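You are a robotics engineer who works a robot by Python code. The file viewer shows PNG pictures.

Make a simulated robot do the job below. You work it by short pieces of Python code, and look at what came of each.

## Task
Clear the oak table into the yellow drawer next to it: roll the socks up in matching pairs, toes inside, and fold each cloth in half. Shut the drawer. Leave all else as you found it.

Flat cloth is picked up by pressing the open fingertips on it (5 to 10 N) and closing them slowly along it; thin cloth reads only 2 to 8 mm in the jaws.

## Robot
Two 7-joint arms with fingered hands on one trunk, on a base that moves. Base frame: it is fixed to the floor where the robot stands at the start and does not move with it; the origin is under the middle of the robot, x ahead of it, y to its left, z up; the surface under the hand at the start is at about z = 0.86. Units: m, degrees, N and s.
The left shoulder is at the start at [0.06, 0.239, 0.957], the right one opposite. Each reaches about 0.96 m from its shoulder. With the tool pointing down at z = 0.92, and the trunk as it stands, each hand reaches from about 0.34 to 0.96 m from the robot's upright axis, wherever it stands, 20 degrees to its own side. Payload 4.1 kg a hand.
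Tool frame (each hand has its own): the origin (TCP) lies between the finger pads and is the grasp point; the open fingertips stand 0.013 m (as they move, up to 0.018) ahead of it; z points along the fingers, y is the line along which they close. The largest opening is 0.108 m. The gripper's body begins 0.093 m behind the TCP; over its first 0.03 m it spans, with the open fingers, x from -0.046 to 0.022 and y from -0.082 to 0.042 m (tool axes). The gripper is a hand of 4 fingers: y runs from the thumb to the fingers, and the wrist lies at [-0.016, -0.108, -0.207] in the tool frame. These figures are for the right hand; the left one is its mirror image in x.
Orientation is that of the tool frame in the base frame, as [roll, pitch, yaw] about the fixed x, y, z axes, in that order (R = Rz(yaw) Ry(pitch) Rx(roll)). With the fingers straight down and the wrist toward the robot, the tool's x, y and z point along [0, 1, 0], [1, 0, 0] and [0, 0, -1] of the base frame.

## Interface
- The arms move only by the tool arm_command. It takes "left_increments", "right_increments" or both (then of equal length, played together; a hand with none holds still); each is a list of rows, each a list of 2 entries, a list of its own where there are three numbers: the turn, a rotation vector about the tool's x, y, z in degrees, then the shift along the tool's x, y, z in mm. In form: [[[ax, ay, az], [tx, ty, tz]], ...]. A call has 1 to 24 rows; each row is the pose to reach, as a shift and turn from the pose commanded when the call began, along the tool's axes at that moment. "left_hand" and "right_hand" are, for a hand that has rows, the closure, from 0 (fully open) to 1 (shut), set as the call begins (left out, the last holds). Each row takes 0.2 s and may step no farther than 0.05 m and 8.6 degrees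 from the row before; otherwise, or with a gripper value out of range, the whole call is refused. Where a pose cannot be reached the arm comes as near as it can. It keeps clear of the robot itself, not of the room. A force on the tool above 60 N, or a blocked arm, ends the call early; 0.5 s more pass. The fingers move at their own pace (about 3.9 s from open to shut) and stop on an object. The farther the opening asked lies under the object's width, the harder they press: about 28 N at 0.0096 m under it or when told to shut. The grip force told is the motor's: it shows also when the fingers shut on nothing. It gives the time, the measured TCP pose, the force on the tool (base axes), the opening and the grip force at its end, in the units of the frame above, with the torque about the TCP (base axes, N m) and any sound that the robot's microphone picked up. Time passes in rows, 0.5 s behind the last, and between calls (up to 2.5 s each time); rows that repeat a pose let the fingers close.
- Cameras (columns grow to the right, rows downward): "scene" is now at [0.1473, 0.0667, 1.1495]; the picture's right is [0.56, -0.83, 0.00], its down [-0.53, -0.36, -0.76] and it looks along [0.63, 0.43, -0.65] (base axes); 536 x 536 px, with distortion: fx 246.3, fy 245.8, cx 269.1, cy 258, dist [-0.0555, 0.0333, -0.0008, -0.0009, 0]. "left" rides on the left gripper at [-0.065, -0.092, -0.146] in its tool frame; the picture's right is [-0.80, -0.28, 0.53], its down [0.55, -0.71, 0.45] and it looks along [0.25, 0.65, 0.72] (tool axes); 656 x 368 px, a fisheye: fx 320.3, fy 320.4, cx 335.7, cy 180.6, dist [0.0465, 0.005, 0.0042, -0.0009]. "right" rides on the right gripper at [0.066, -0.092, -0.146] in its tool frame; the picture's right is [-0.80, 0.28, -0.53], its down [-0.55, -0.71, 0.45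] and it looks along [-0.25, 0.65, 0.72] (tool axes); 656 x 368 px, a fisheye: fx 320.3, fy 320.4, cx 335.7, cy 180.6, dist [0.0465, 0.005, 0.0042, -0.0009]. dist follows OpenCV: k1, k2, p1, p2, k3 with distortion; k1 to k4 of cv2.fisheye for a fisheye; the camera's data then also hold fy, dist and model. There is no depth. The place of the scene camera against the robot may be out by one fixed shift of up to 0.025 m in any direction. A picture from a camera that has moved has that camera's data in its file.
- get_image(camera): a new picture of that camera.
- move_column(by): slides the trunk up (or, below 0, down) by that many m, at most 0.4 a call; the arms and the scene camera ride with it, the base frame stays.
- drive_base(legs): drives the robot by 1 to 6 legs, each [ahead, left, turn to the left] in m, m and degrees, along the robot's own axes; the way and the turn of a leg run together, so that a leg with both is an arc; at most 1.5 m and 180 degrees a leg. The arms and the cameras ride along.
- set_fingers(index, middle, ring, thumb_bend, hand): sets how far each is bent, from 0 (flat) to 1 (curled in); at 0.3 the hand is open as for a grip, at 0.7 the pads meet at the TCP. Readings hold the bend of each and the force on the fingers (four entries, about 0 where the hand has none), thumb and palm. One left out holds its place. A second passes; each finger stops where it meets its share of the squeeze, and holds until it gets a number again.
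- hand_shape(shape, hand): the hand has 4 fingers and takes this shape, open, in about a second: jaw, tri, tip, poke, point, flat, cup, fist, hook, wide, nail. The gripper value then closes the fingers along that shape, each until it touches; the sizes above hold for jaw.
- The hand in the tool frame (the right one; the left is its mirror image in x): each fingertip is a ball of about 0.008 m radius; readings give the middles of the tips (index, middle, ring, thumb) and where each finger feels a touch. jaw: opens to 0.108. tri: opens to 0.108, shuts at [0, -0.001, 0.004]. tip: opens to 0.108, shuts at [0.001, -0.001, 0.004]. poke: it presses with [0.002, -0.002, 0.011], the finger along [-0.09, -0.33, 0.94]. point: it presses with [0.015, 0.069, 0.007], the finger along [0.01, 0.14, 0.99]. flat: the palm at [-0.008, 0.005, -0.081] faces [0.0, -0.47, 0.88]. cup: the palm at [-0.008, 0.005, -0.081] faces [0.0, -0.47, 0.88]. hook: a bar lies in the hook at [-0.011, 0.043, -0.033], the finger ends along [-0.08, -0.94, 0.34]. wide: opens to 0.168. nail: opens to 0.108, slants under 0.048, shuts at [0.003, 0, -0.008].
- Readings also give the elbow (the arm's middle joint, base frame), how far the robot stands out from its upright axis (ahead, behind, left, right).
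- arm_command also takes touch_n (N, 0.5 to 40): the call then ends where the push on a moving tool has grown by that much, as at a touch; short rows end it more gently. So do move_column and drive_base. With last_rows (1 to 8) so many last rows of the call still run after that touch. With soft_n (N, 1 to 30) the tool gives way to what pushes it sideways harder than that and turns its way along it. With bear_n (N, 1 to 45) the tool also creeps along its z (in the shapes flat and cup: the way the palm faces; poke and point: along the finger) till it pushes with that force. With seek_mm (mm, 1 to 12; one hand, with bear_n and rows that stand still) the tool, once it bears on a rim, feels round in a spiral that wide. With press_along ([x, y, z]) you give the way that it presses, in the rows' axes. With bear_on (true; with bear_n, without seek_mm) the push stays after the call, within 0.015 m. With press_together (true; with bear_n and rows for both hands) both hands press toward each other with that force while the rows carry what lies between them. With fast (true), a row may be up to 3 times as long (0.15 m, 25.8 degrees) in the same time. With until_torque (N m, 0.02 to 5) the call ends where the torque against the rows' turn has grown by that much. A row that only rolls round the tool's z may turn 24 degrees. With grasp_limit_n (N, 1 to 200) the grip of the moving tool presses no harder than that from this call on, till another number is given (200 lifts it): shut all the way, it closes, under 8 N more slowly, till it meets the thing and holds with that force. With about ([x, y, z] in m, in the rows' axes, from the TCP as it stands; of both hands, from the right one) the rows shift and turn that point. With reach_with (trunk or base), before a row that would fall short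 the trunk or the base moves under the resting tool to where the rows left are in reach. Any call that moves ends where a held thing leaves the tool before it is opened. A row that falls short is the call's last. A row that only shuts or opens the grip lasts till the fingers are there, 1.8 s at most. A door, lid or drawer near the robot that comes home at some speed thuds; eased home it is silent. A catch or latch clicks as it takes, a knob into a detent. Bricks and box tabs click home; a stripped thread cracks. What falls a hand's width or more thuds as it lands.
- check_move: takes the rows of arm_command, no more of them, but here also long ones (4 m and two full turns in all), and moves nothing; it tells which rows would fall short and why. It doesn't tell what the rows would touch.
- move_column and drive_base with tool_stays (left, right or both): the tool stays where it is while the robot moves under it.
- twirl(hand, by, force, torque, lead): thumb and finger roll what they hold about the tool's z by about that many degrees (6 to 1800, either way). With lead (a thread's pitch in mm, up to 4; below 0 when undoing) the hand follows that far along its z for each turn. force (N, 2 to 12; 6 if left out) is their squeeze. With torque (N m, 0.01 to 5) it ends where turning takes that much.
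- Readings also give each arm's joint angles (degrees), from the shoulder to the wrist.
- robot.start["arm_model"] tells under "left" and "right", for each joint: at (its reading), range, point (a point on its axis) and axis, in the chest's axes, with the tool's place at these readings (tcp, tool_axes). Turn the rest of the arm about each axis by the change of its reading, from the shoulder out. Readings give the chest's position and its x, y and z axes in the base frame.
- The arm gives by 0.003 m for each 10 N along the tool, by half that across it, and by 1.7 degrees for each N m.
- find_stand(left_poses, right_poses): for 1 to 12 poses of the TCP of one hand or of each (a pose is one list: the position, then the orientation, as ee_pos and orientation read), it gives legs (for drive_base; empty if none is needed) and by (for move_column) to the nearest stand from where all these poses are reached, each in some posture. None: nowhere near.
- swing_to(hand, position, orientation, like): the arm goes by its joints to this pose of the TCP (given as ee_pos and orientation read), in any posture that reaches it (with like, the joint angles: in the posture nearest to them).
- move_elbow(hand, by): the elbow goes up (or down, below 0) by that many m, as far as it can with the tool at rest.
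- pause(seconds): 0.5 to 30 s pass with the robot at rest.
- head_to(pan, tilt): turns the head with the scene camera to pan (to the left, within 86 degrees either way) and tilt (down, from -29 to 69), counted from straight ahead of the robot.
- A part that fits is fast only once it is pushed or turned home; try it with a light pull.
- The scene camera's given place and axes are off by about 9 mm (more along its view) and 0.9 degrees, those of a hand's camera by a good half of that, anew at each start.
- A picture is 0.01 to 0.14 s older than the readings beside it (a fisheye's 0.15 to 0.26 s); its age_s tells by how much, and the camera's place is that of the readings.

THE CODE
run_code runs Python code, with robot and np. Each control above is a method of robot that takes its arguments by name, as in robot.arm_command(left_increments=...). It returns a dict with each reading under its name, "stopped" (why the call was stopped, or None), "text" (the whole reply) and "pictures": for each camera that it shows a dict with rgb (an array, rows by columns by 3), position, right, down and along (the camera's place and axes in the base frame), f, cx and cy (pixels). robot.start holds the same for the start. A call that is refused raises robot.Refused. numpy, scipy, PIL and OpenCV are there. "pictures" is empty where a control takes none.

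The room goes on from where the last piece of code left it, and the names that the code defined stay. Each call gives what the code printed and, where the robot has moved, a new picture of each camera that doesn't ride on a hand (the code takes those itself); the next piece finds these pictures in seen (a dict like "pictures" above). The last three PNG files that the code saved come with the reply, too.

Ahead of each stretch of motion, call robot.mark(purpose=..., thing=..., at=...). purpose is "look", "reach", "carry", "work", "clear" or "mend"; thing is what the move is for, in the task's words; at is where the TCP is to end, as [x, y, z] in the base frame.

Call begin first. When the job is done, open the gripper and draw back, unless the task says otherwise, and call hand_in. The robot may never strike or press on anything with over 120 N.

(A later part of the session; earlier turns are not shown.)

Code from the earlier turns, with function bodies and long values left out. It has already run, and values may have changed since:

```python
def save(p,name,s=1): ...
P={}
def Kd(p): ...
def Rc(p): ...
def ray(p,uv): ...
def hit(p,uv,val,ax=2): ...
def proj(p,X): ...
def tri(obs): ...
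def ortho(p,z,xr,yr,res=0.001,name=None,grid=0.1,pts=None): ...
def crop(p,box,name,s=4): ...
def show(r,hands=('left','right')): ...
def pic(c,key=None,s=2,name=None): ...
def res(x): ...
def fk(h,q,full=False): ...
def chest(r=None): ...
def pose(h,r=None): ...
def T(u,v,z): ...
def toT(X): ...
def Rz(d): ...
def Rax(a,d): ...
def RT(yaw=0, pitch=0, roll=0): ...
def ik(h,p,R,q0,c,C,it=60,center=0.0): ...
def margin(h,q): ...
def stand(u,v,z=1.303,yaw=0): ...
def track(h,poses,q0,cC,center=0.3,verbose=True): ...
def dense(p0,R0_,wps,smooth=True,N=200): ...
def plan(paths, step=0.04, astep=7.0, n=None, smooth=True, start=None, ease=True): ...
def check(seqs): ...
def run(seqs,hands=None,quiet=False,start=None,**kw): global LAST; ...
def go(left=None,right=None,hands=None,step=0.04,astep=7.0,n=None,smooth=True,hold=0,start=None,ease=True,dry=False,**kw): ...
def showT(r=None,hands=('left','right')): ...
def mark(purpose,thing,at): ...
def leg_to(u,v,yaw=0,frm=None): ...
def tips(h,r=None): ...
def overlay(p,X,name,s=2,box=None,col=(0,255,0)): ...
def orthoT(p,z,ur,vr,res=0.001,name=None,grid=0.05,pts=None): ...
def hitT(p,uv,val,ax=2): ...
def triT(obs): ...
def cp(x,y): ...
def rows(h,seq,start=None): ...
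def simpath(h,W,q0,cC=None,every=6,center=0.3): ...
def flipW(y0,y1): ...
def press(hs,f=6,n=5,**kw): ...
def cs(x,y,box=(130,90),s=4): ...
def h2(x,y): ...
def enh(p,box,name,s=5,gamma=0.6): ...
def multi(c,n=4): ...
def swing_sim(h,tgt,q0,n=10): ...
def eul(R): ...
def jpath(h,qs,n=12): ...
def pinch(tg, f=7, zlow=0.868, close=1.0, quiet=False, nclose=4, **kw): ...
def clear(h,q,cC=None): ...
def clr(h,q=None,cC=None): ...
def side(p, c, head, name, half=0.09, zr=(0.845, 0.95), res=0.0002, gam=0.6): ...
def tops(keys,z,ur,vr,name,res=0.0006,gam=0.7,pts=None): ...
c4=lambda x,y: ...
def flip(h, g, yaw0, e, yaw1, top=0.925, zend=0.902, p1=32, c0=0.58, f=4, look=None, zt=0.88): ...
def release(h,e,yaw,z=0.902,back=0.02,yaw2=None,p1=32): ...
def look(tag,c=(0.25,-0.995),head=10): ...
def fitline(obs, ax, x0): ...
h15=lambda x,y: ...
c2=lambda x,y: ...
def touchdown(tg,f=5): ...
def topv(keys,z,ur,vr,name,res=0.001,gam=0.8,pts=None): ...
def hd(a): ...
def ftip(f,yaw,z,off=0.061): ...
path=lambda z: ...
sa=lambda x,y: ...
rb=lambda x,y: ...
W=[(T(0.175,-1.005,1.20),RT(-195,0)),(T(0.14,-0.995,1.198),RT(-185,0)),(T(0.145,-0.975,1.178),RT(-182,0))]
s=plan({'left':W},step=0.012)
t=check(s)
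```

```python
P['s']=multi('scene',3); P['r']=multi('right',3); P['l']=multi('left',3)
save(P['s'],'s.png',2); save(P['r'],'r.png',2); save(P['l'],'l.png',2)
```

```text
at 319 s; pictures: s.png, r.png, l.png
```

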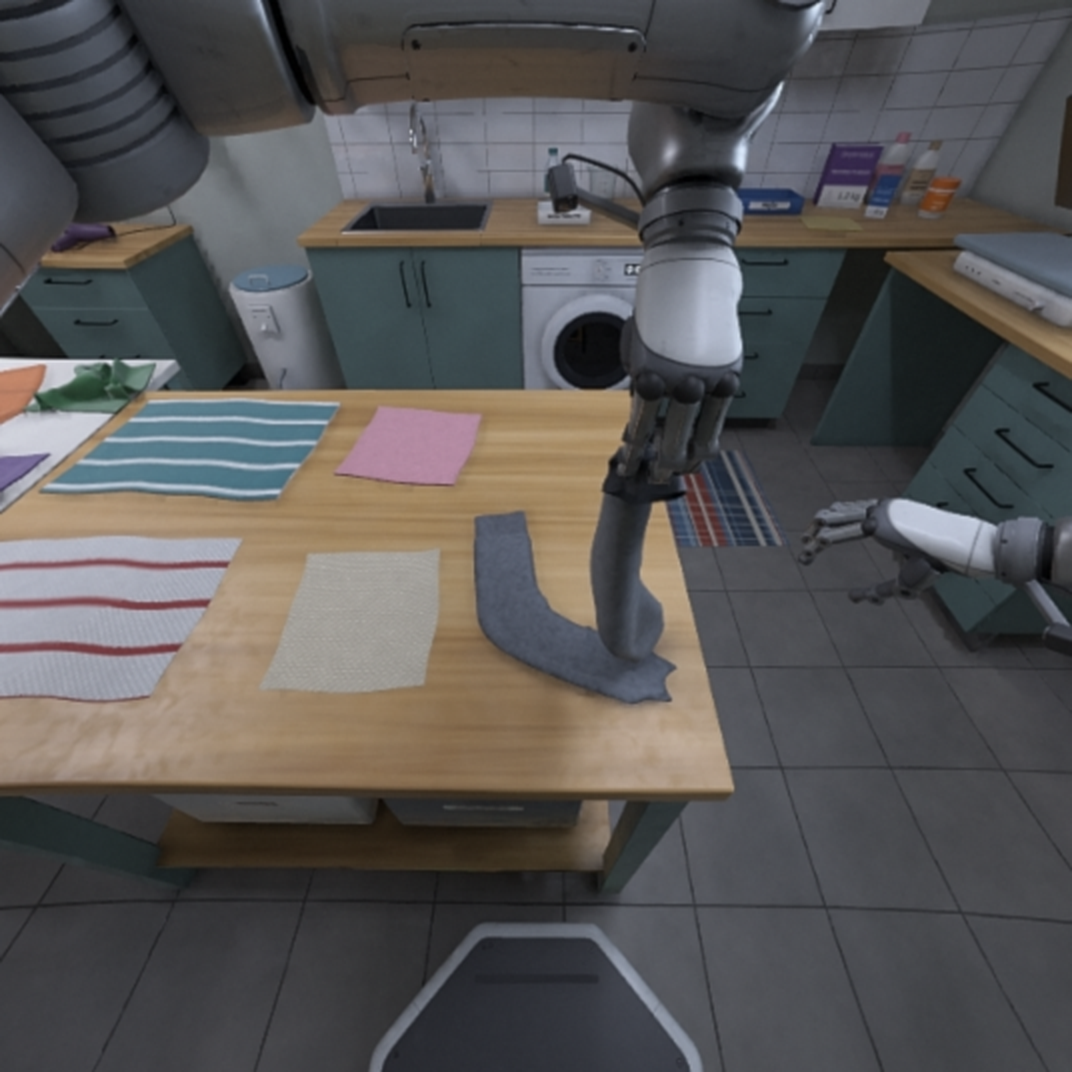

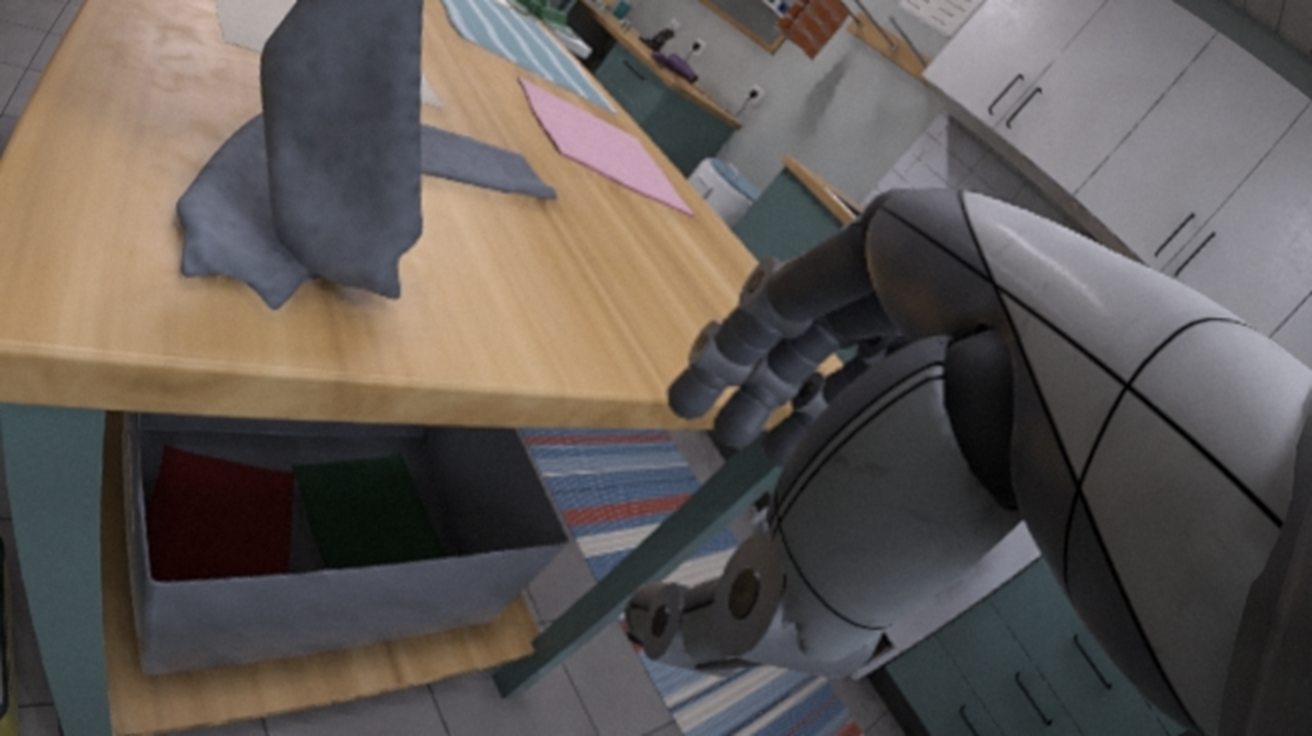

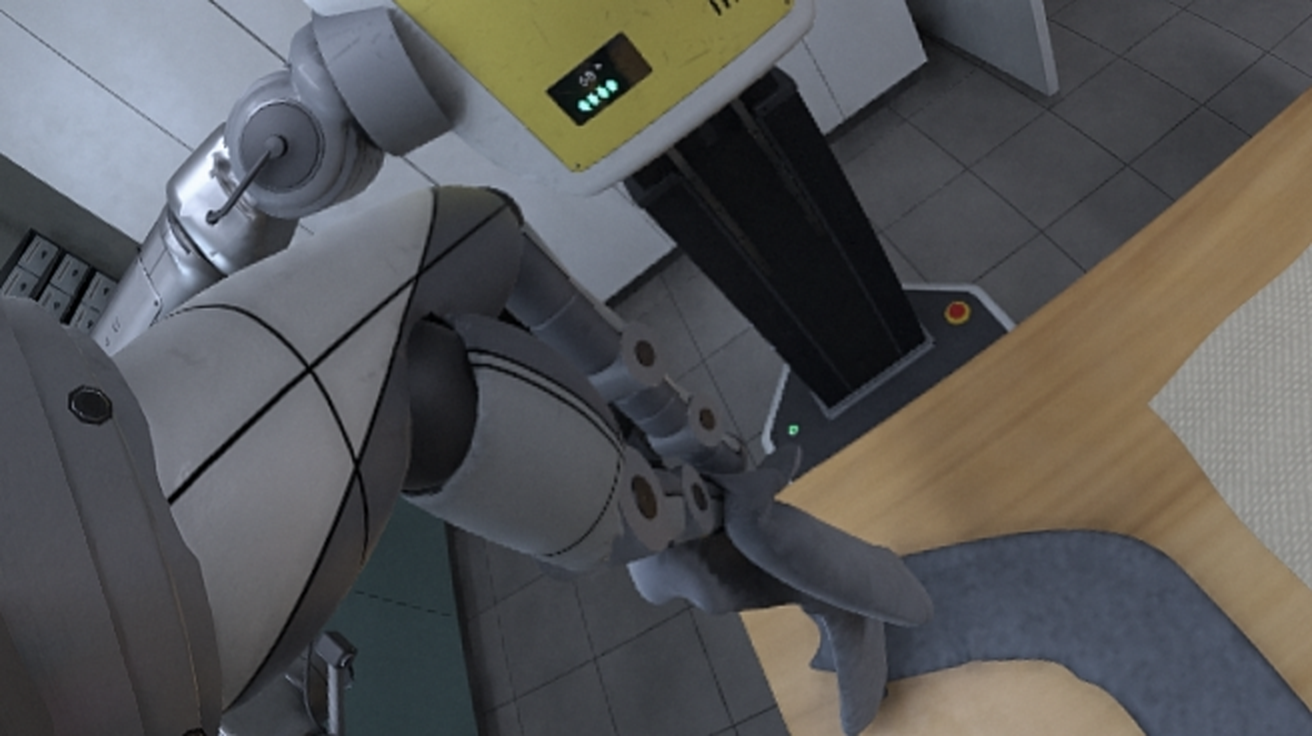

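```python
enh(P['r'],(70,20,240,170),'a.png',6,0.7)
enh(P['s'],(270,230,370,370),'b.png',7,0.7)
print(hitT(P['r'],[[199,148],[160,140],[92,136],[138,153],[118,139]],0.862))
print(toT(P['r']['position']),toT(P['s']['position']))
```

```text
[[ 0.2151 -1.0403  0.862 ]
 [ 0.1697 -1.0372  0.862 ]
 [ 0.0989 -1.0469  0.862 ]
 [ 0.143  -1.0619  0.862 ]
 [ 0.1244 -1.0457  0.862 ]]
[ 0.0581 -1.2997  1.0681] [-0.1584 -0.8915  1.4278]
at 319 s; pictures: a.png, b.png
```

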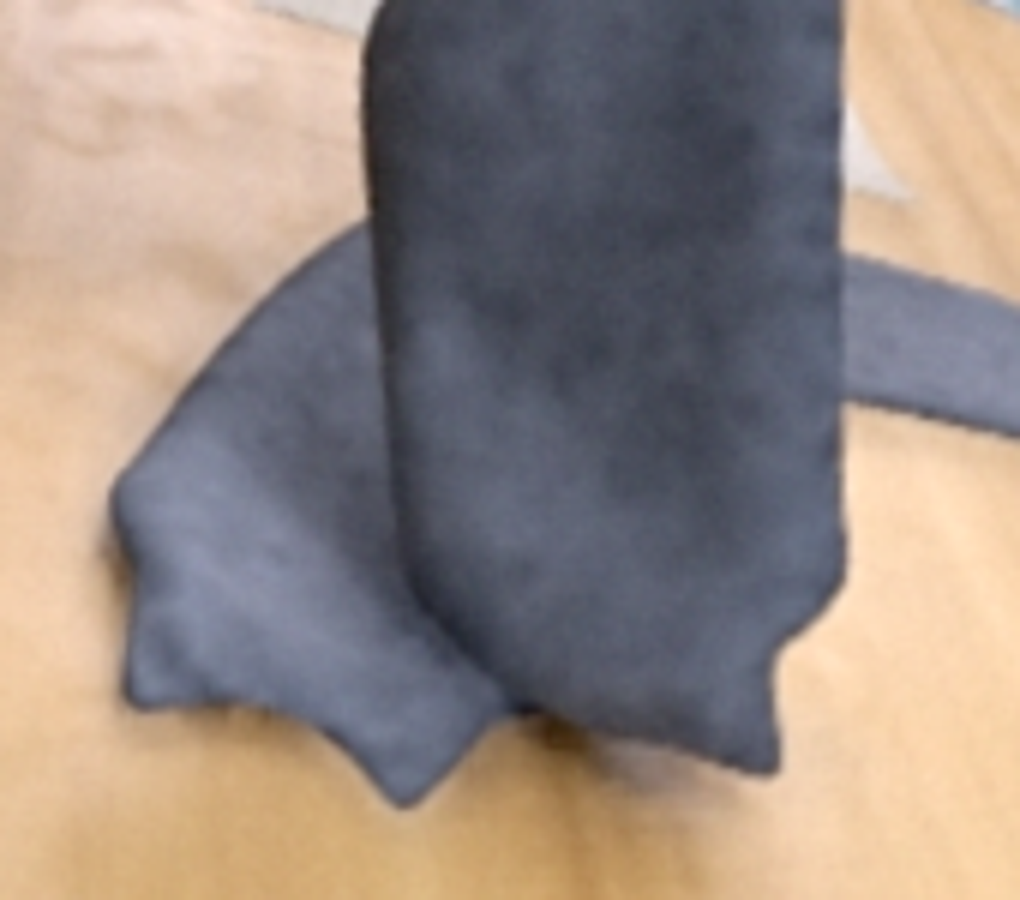

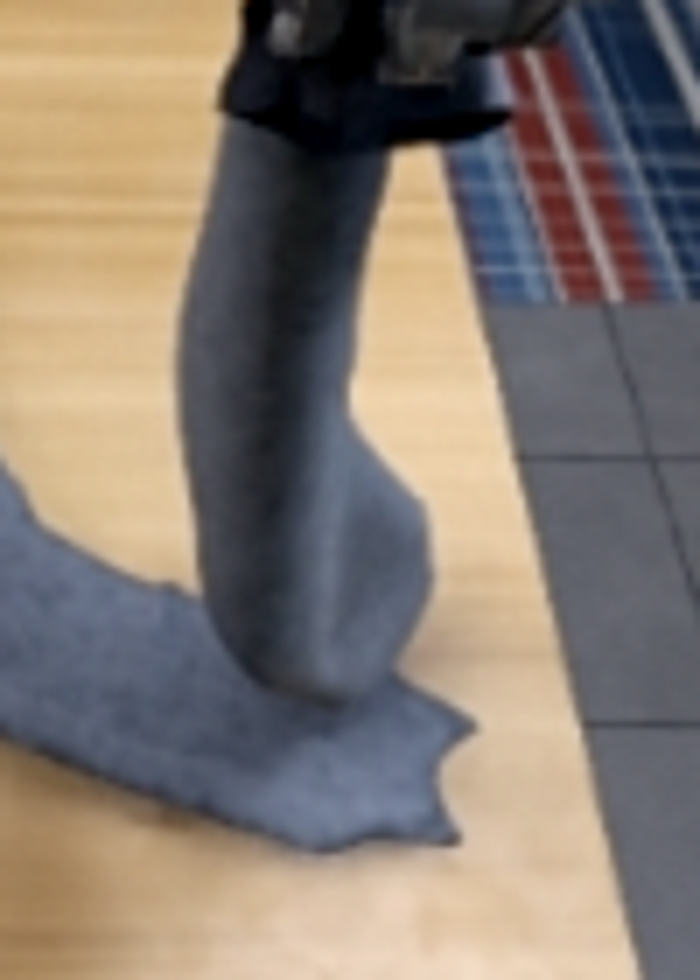

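```python
THING="grey socks"
mark("carry",THING,T(0.088,-1.012,1.19))
W=[(T(0.125,-0.99,1.196),RT(-182,0)),(T(0.088,-1.012,1.192),RT(-182,0))]
s=go(left=W,step=0.012,dry=True)
run(s)
P['s']=multi('scene',3); P['r']=multi('right',3)
enh(P['r'],(50,10,240,170),'a.png',6,0.7)
enh(P['s'],(270,230,390,380),'b.png',7,0.7)
```

```text
rows 7
check: every row is in reach
left fingertips at the last pose, as now bent (base frame): [[0.738, -0.952, 1.187], [0.741, -0.975, 1.186], [0.745, -0.993, 1.192], [0.75, -0.963, 1.188]]
t 321.0 stopped: None base uv [-0.3195 -0.8906] hd 9.1 chest z 1.2418
  left uvz [ 0.0879 -1.012   1.1922] [179.8, -0.2, -82.8] F [-0.5  0.3  0.5] gap 0.0 grip 19.4 ff [0.0, 0.0, 0.1, 0.0, 0.1, 0.1]
     q [112.2, 23.1, -72.3, 90.3, 150.0, -90.7, -89.5] elbow [ 0.12 -0.69  1.42] bend [0.69, 0.71, 0.72, 0.7]
  extra: ["left joints allow a turn about the tool's z of: [100.0, -130.0]", 'stops so far: 1, the hardest at 91 N']
at 322 s; pictures: scene, a.png, b.png
```

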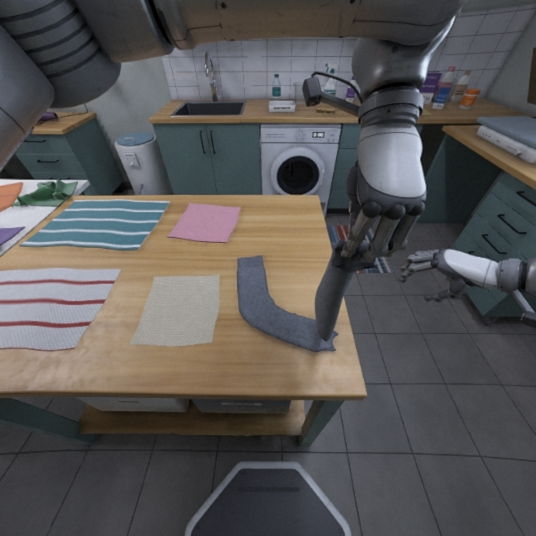

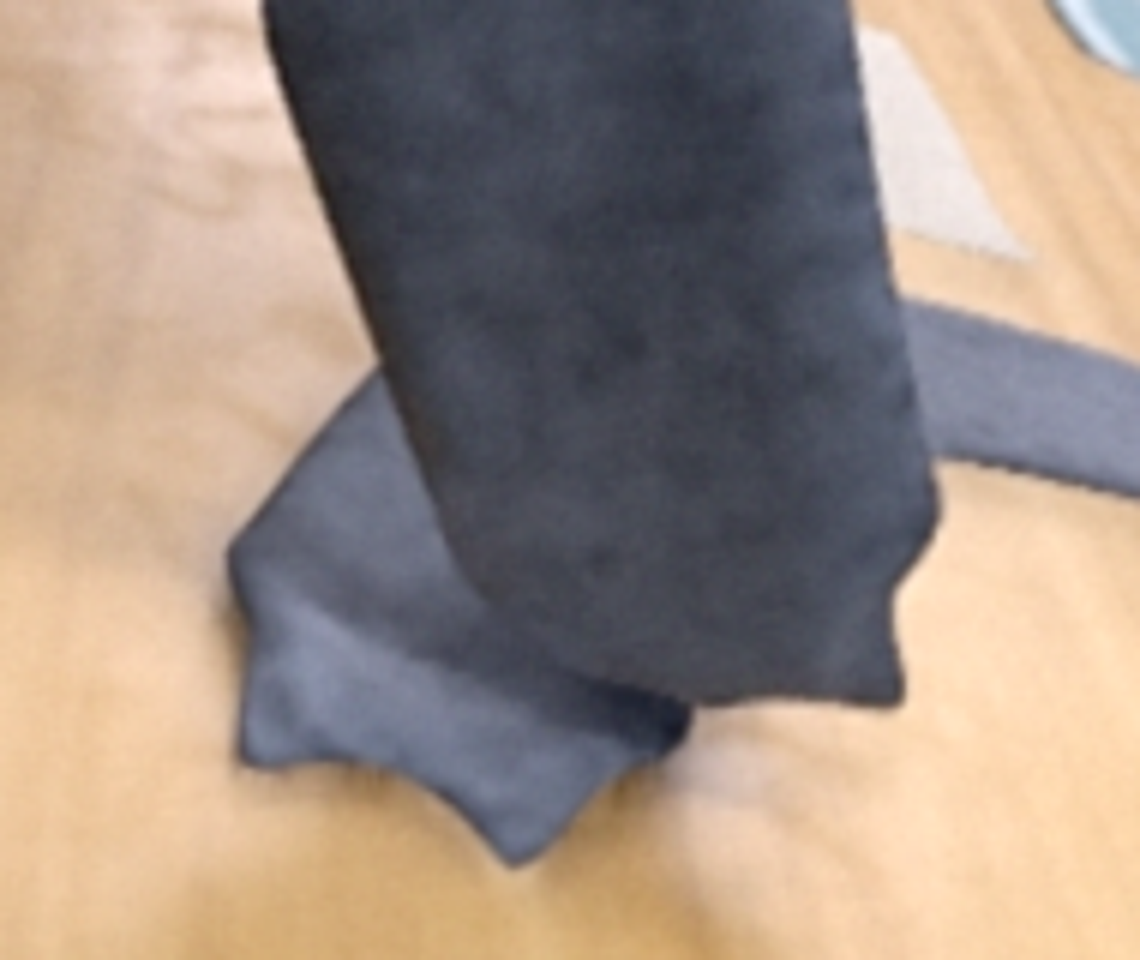

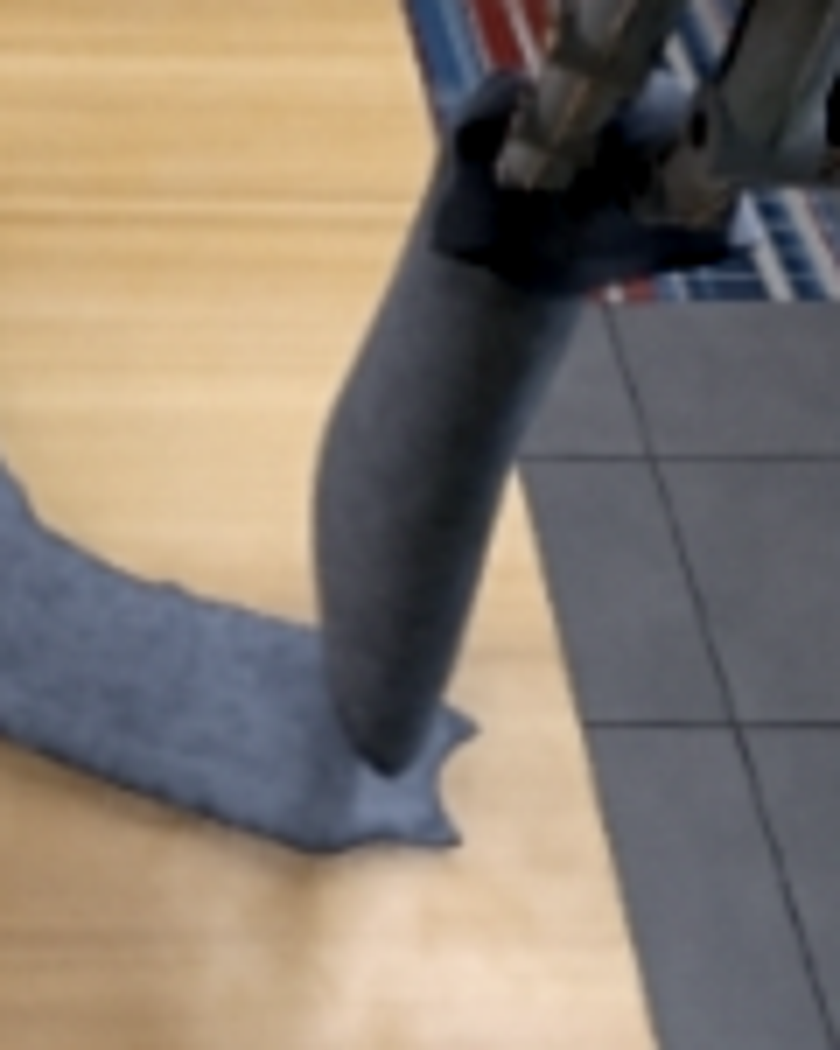

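```python
W=[(T(0.088,-1.012,1.215),RT(-182,0))]
go(left=W,step=0.008,hold=2)
P['s']=multi('scene',3); P['r']=multi('right',3)
enh(P['r'],(50,0,240,170),'a.png',6,0.7)
enh(P['s'],(270,230,390,380),'b.png',7,0.7)
```

```text
t 323.1 stopped: None base uv [-0.3195 -0.8906] hd 9.1 chest z 1.2418
  left uvz [ 0.0882 -1.012   1.2142] [-179.8, 0.3, -83.3] F [ 0.1  1.1 -0.1] gap 0.0 grip 20.3 ff [0.0, 0.0, 0.1, 0.1, 0.0, 0.0]
     q [113.6, 23.1, -70.7, 88.5, 150.9, -93.5, -88.7] elbow [ 0.12 -0.7   1.43] bend [0.69, 0.71, 0.72, 0.7]
  extra: ['left_mean force: [-0.01, 0.98, -0.12]', 'right_mean force: [-1.02, 1.02, -0.97]', "left joints allow a turn about the tool's z of: [100.0, -120.0]", 'stops so far: 1, the hardest at 91 N']
at 326 s; pictures: scene, a.png, b.png
```

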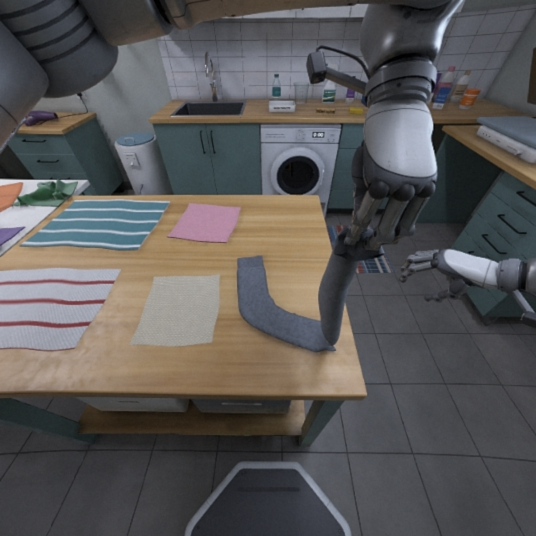

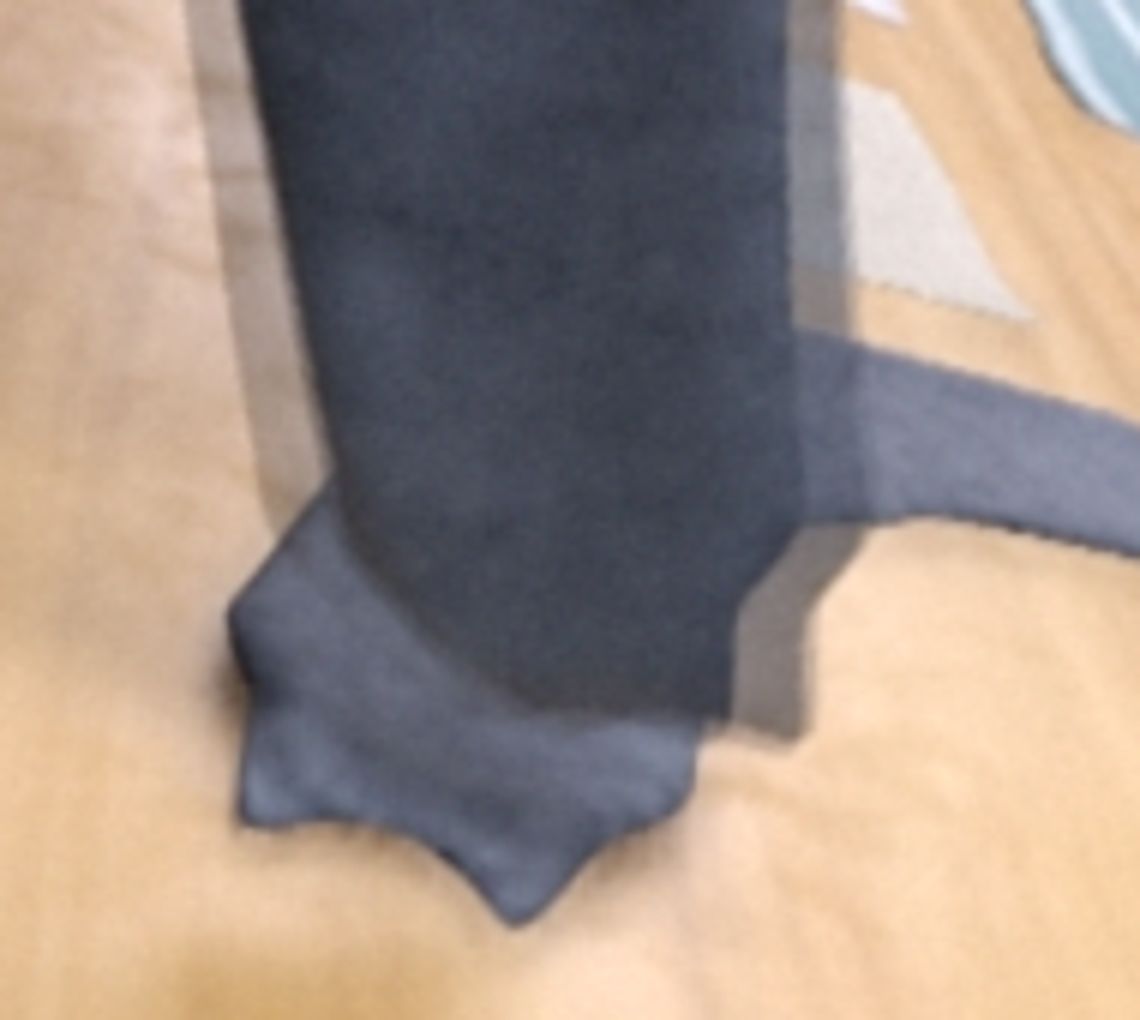

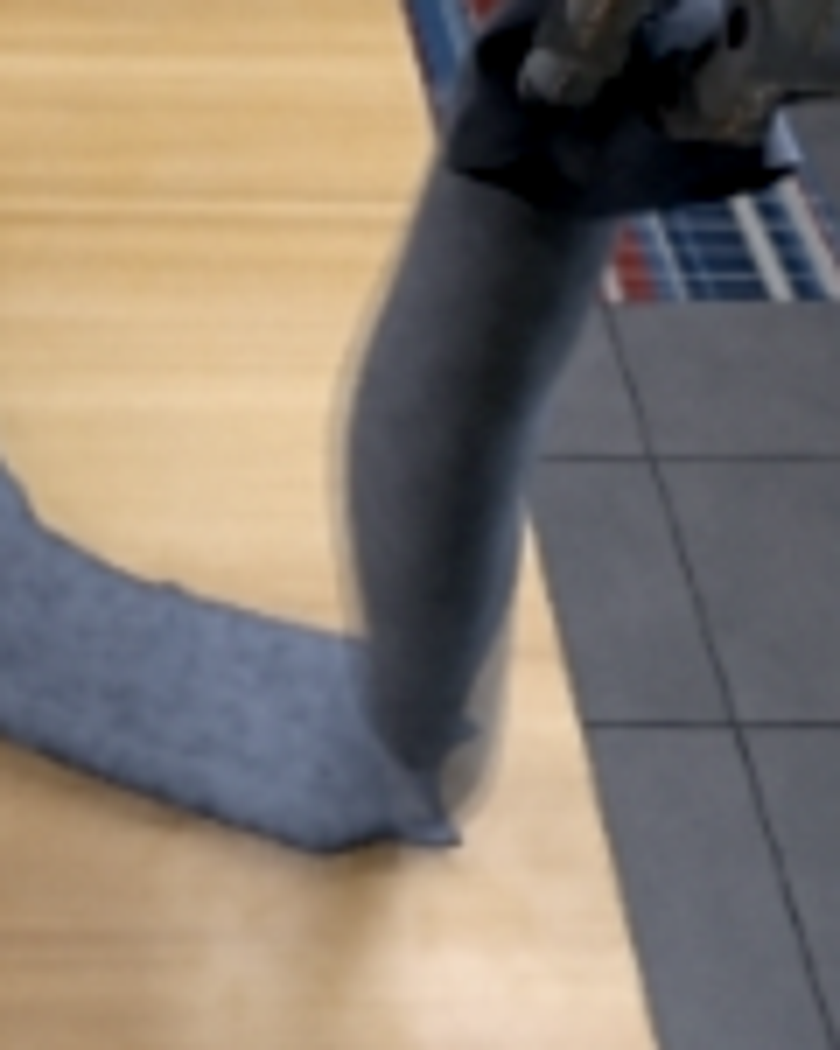

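```python
P['s']=multi('scene',2); P['r']=multi('right',2); P['l']=multi('left',2)
enh(P['r'],(50,0,240,170),'a.png',6,0.7)
enh(P['s'],(270,230,390,380),'b.png',7,0.7)
enh(P['l'],(280,200,560,368),'c.png',4,0.7)
```

```text
at 326 s; pictures: a.png, b.png, c.png
```

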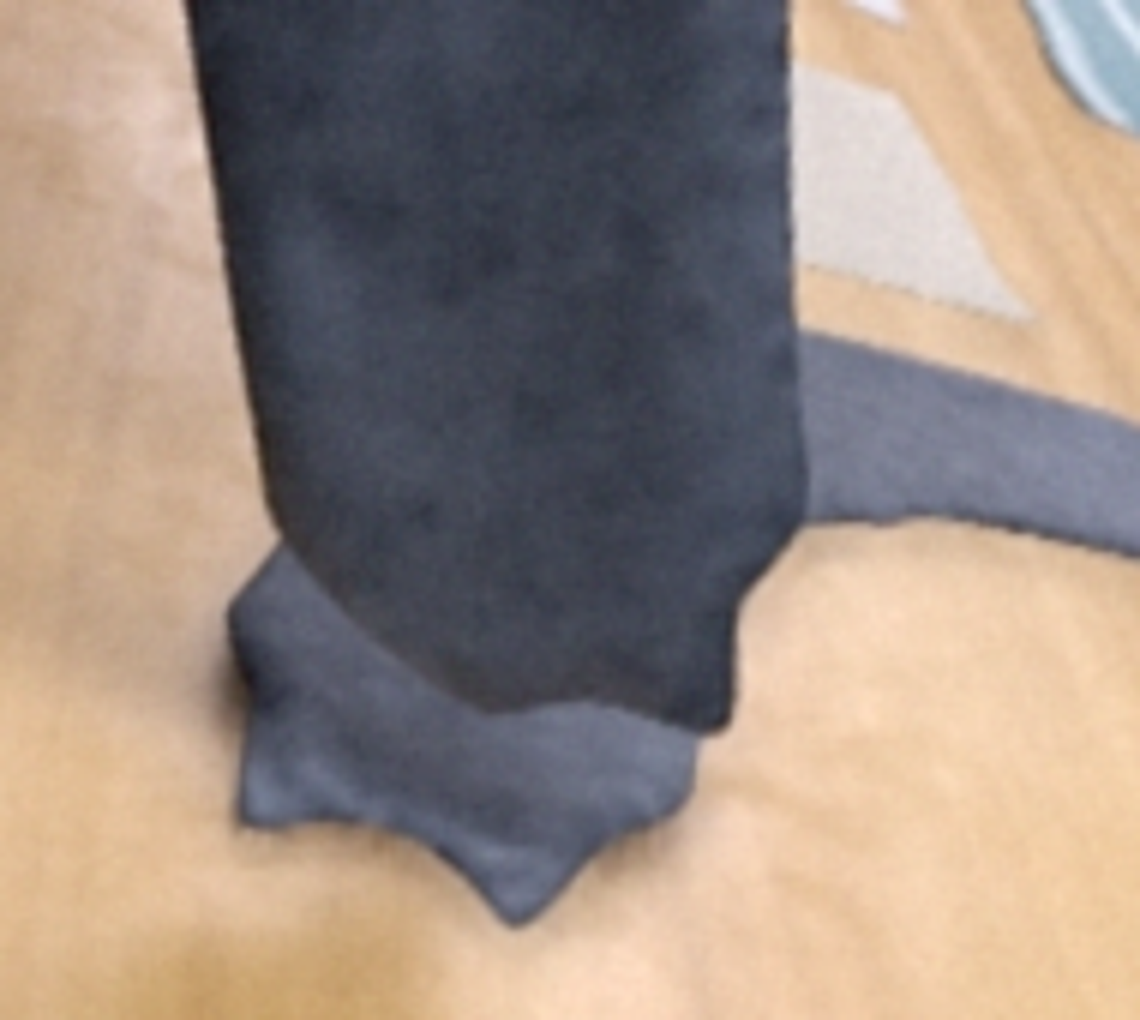

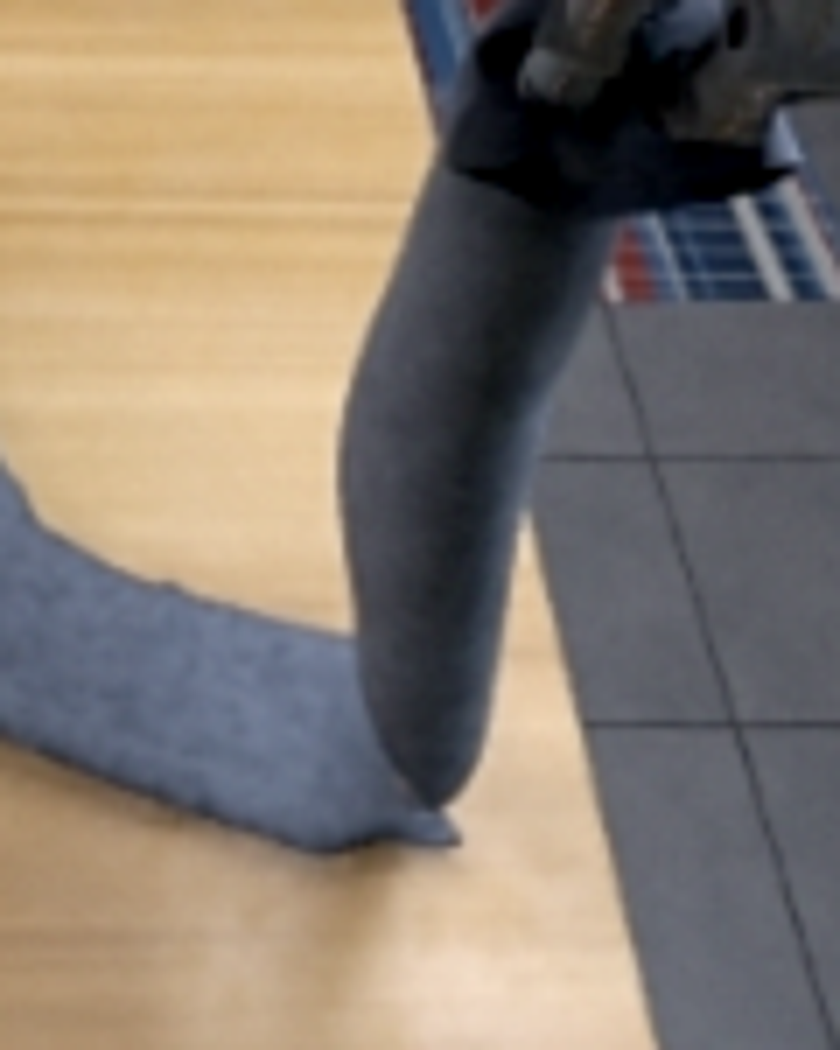

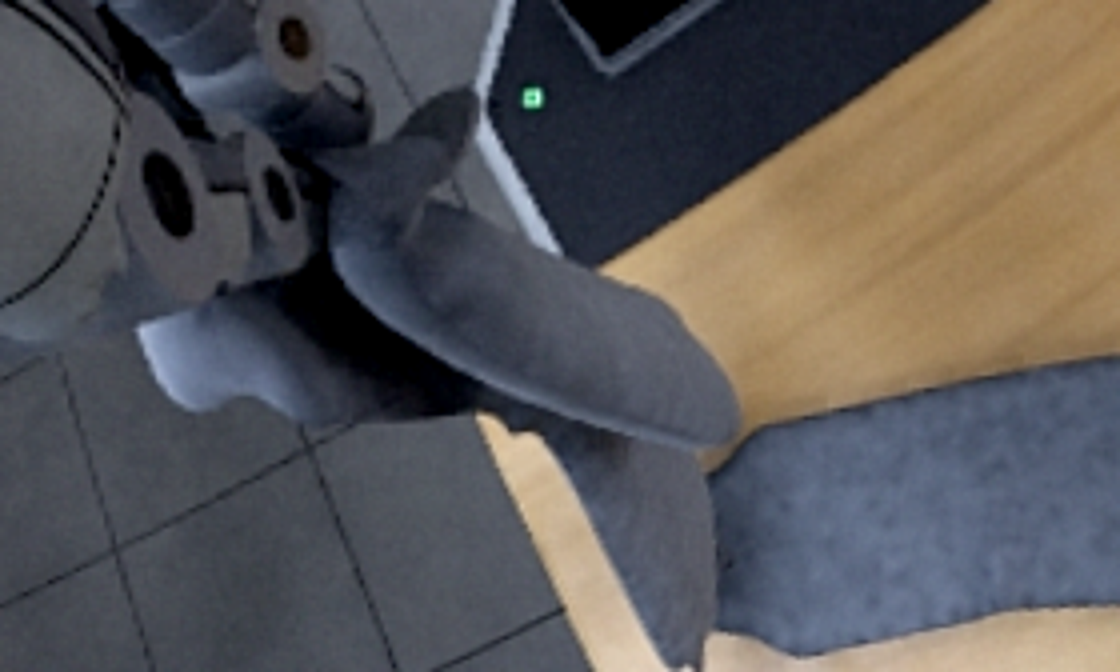

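```python
for z in (0.865,0.875,0.885,0.895,0.905):
    print(z,np.round(hitT(P['r'],[[131.7,118.7],[170.3,121.7]],z)[:,:2],3).tolist(),np.round(hitT(P['s'],[[331,332]],z)[:,:2],3).tolist(),np.round(hitT(P['l'],[[455,345],[452,366]],z)[:,:2],3).tolist())
```

```text
0.865 [[0.14, -1.014], [0.186, -1.006]] [[0.138, -1.045]] [[0.131, -1.042], [0.156, -1.06]]
0.875 [[0.136, -1.028], [0.179, -1.02]] [[0.132, -1.043]] [[0.132, -1.04], [0.157, -1.058]]
0.885 [[0.132, -1.042], [0.173, -1.035]] [[0.127, -1.04]] [[0.133, -1.038], [0.157, -1.056]]
0.895 [[0.128, -1.056], [0.167, -1.049]] [[0.122, -1.037]] [[0.134, -1.037], [0.158, -1.053]]
0.905 [[0.124, -1.07], [0.161, -1.064]] [[0.117, -1.034]] [[0.135, -1.035], [0.159, -1.051]]
at 326 s; pictures: none, as the robot has not moved
```

```python
mark("carry",THING,T(0.105,-0.945,1.15))
W=[(T(0.066,-1.022,1.210),RT(-182,0)),(T(0.060,-1.022,1.196),RT(-182,0)),(T(0.064,-1.012,1.186),RT(-182,0)),(T(0.081,-0.985,1.173),RT(-182,0)),(T(0.105,-0.945,1.15),RT(-181,0))]
s=go(left=W,step=0.009,dry=True)
run(s)
P['s']=multi('scene',2); P['r']=multi('right',2)
enh(P['r'],(50,0,240,170),'a.png',6,0.7)
enh(P['s'],(240,230,360,380),'b.png',7,0.7)
```

```text
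rows 16
check: every row is in reach
left fingertips at the last pose, as now bent (base frame): [[0.744, -0.884, 1.145], [0.747, -0.907, 1.144], [0.752, -0.924, 1.15], [0.756, -0.894, 1.146]]
t 329.8 stopped: None base uv [-0.3195 -0.8906] hd 9.1 chest z 1.2422
  left uvz [ 0.1047 -0.9449  1.1499] [180.0, -0.2, -81.9] F [-1.4  0.6  0.7] gap 0.0 grip 19.9 ff [0.0, 0.0, 0.0, 0.0, 0.0, 0.0]
     q [103.9, 31.1, -71.6, 100.5, 144.3, -90.1, -88.9] elbow [ 0.14 -0.63  1.38] bend [0.69, 0.71, 0.72, 0.7]
  extra: ["left joints allow a turn about the tool's z of: [110.0, -130.0]", 'stops so far: 1, the hardest at 91 N']
at 330 s; pictures: scene, a.png, b.png
```

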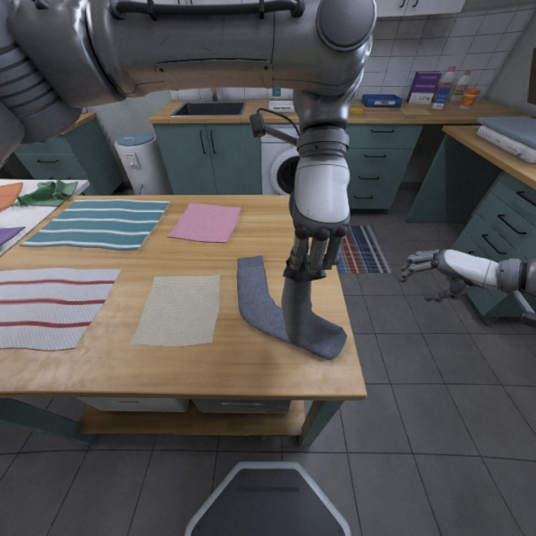

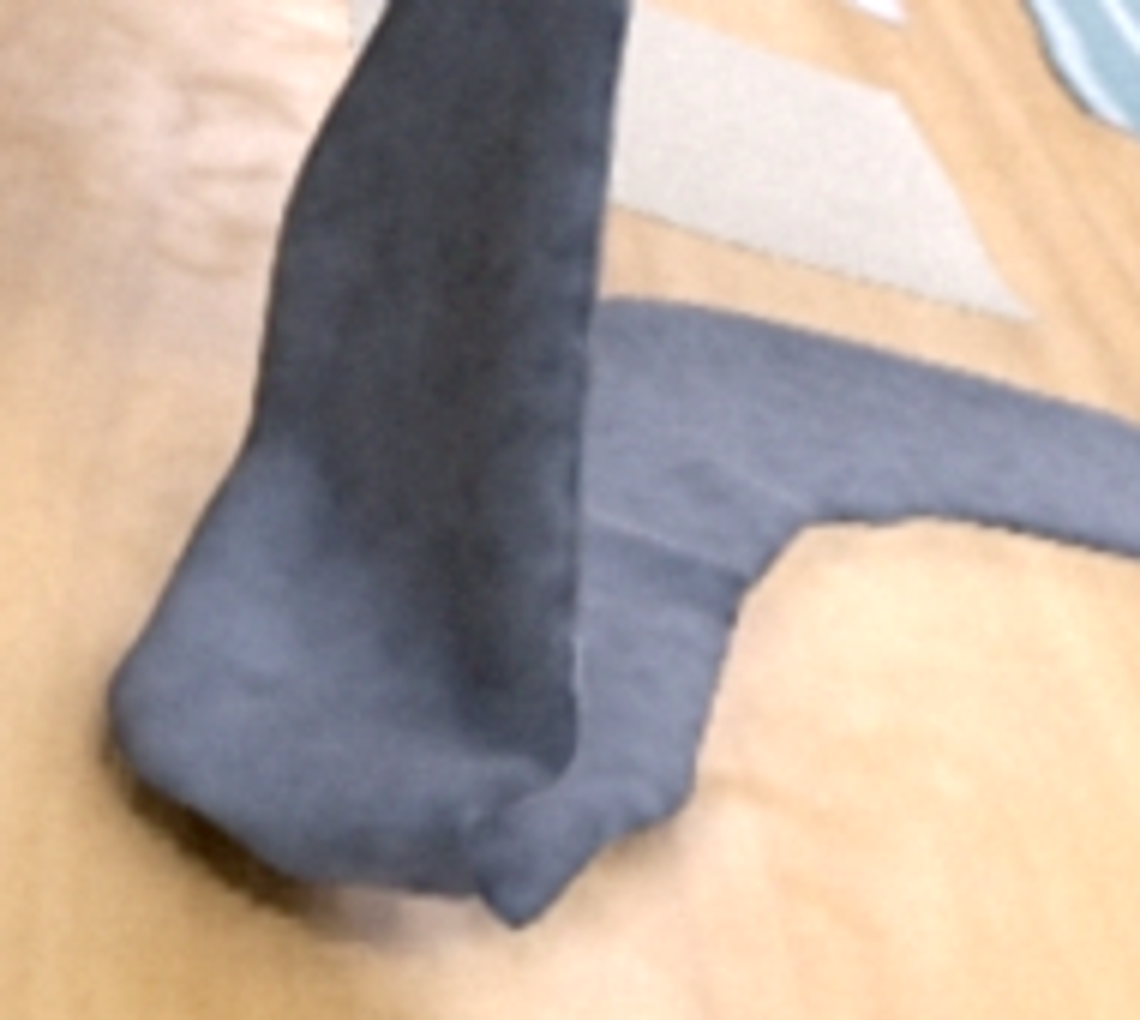

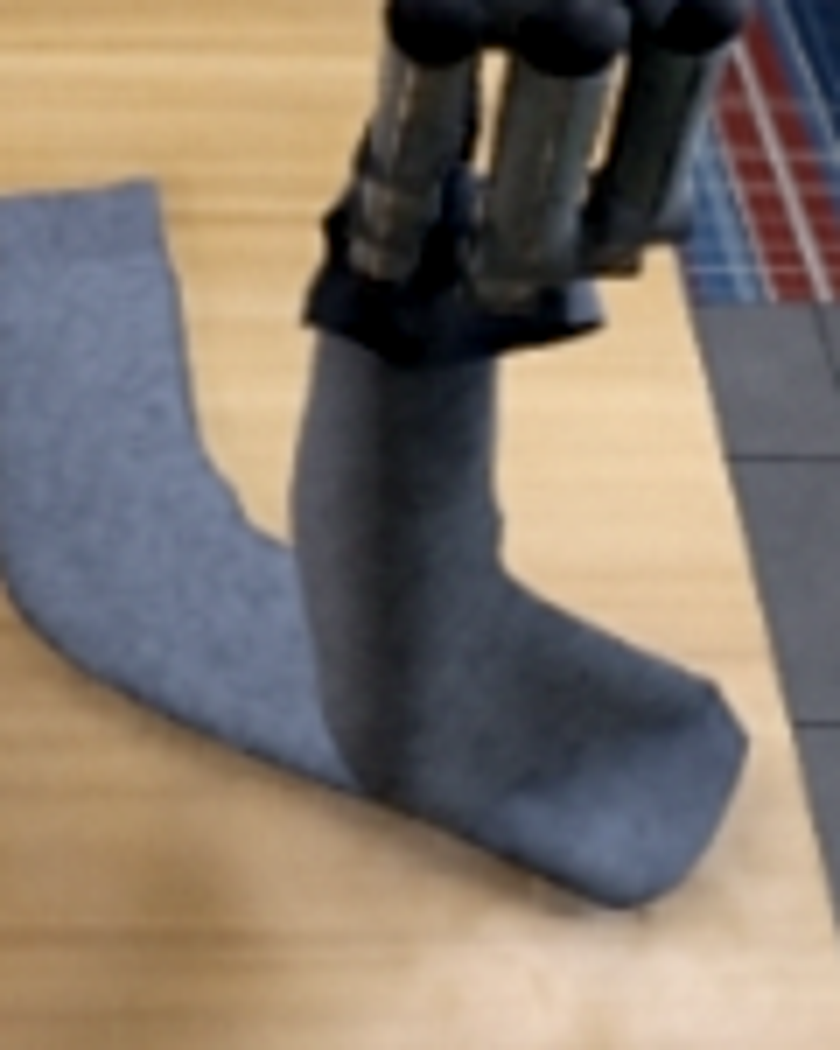

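```python
mark("carry",THING,T(0.17,-0.885,1.11))
W=[(T(0.135,-0.915,1.14),RT(-179,0)),(T(0.170,-0.885,1.112),RT(-175,0))]
s=go(left=W,step=0.010,dry=True)
run(s)
P['s']=multi('scene',2); P['r']=multi('right',2)
enh(P['r'],(50,0,240,170),'a.png',6,0.7)
enh(P['s'],(230,230,360,380),'b.png',7,0.7)
```

```text
rows 10
check: every row is in reach
left fingertips at the last pose, as now bent (base frame): [[0.798, -0.815, 1.107], [0.803, -0.837, 1.106], [0.81, -0.854, 1.112], [0.811, -0.824, 1.108]]
t 332.5 stopped: None base uv [-0.3195 -0.8906] hd 9.1 chest z 1.2415
  left uvz [ 0.1701 -0.8853  1.1121] [-179.9, 0.0, -75.9] F [-0.9 -0.2  1.5] gap 0.0 grip 20.3 ff [0.0, 0.0, 0.0, 0.0, 0.0, 0.0]
     q [98.7, 37.0, -75.4, 96.9, 140.3, -92.2, -94.3] elbow [ 0.14 -0.58  1.36] bend [0.69, 0.71, 0.72, 0.7]
  extra: ["left joints allow a turn about the tool's z of: [100.0, -90.0]", 'stops so far: 1, the hardest at 91 N']
at 333 s; pictures: scene, a.png, b.png
```

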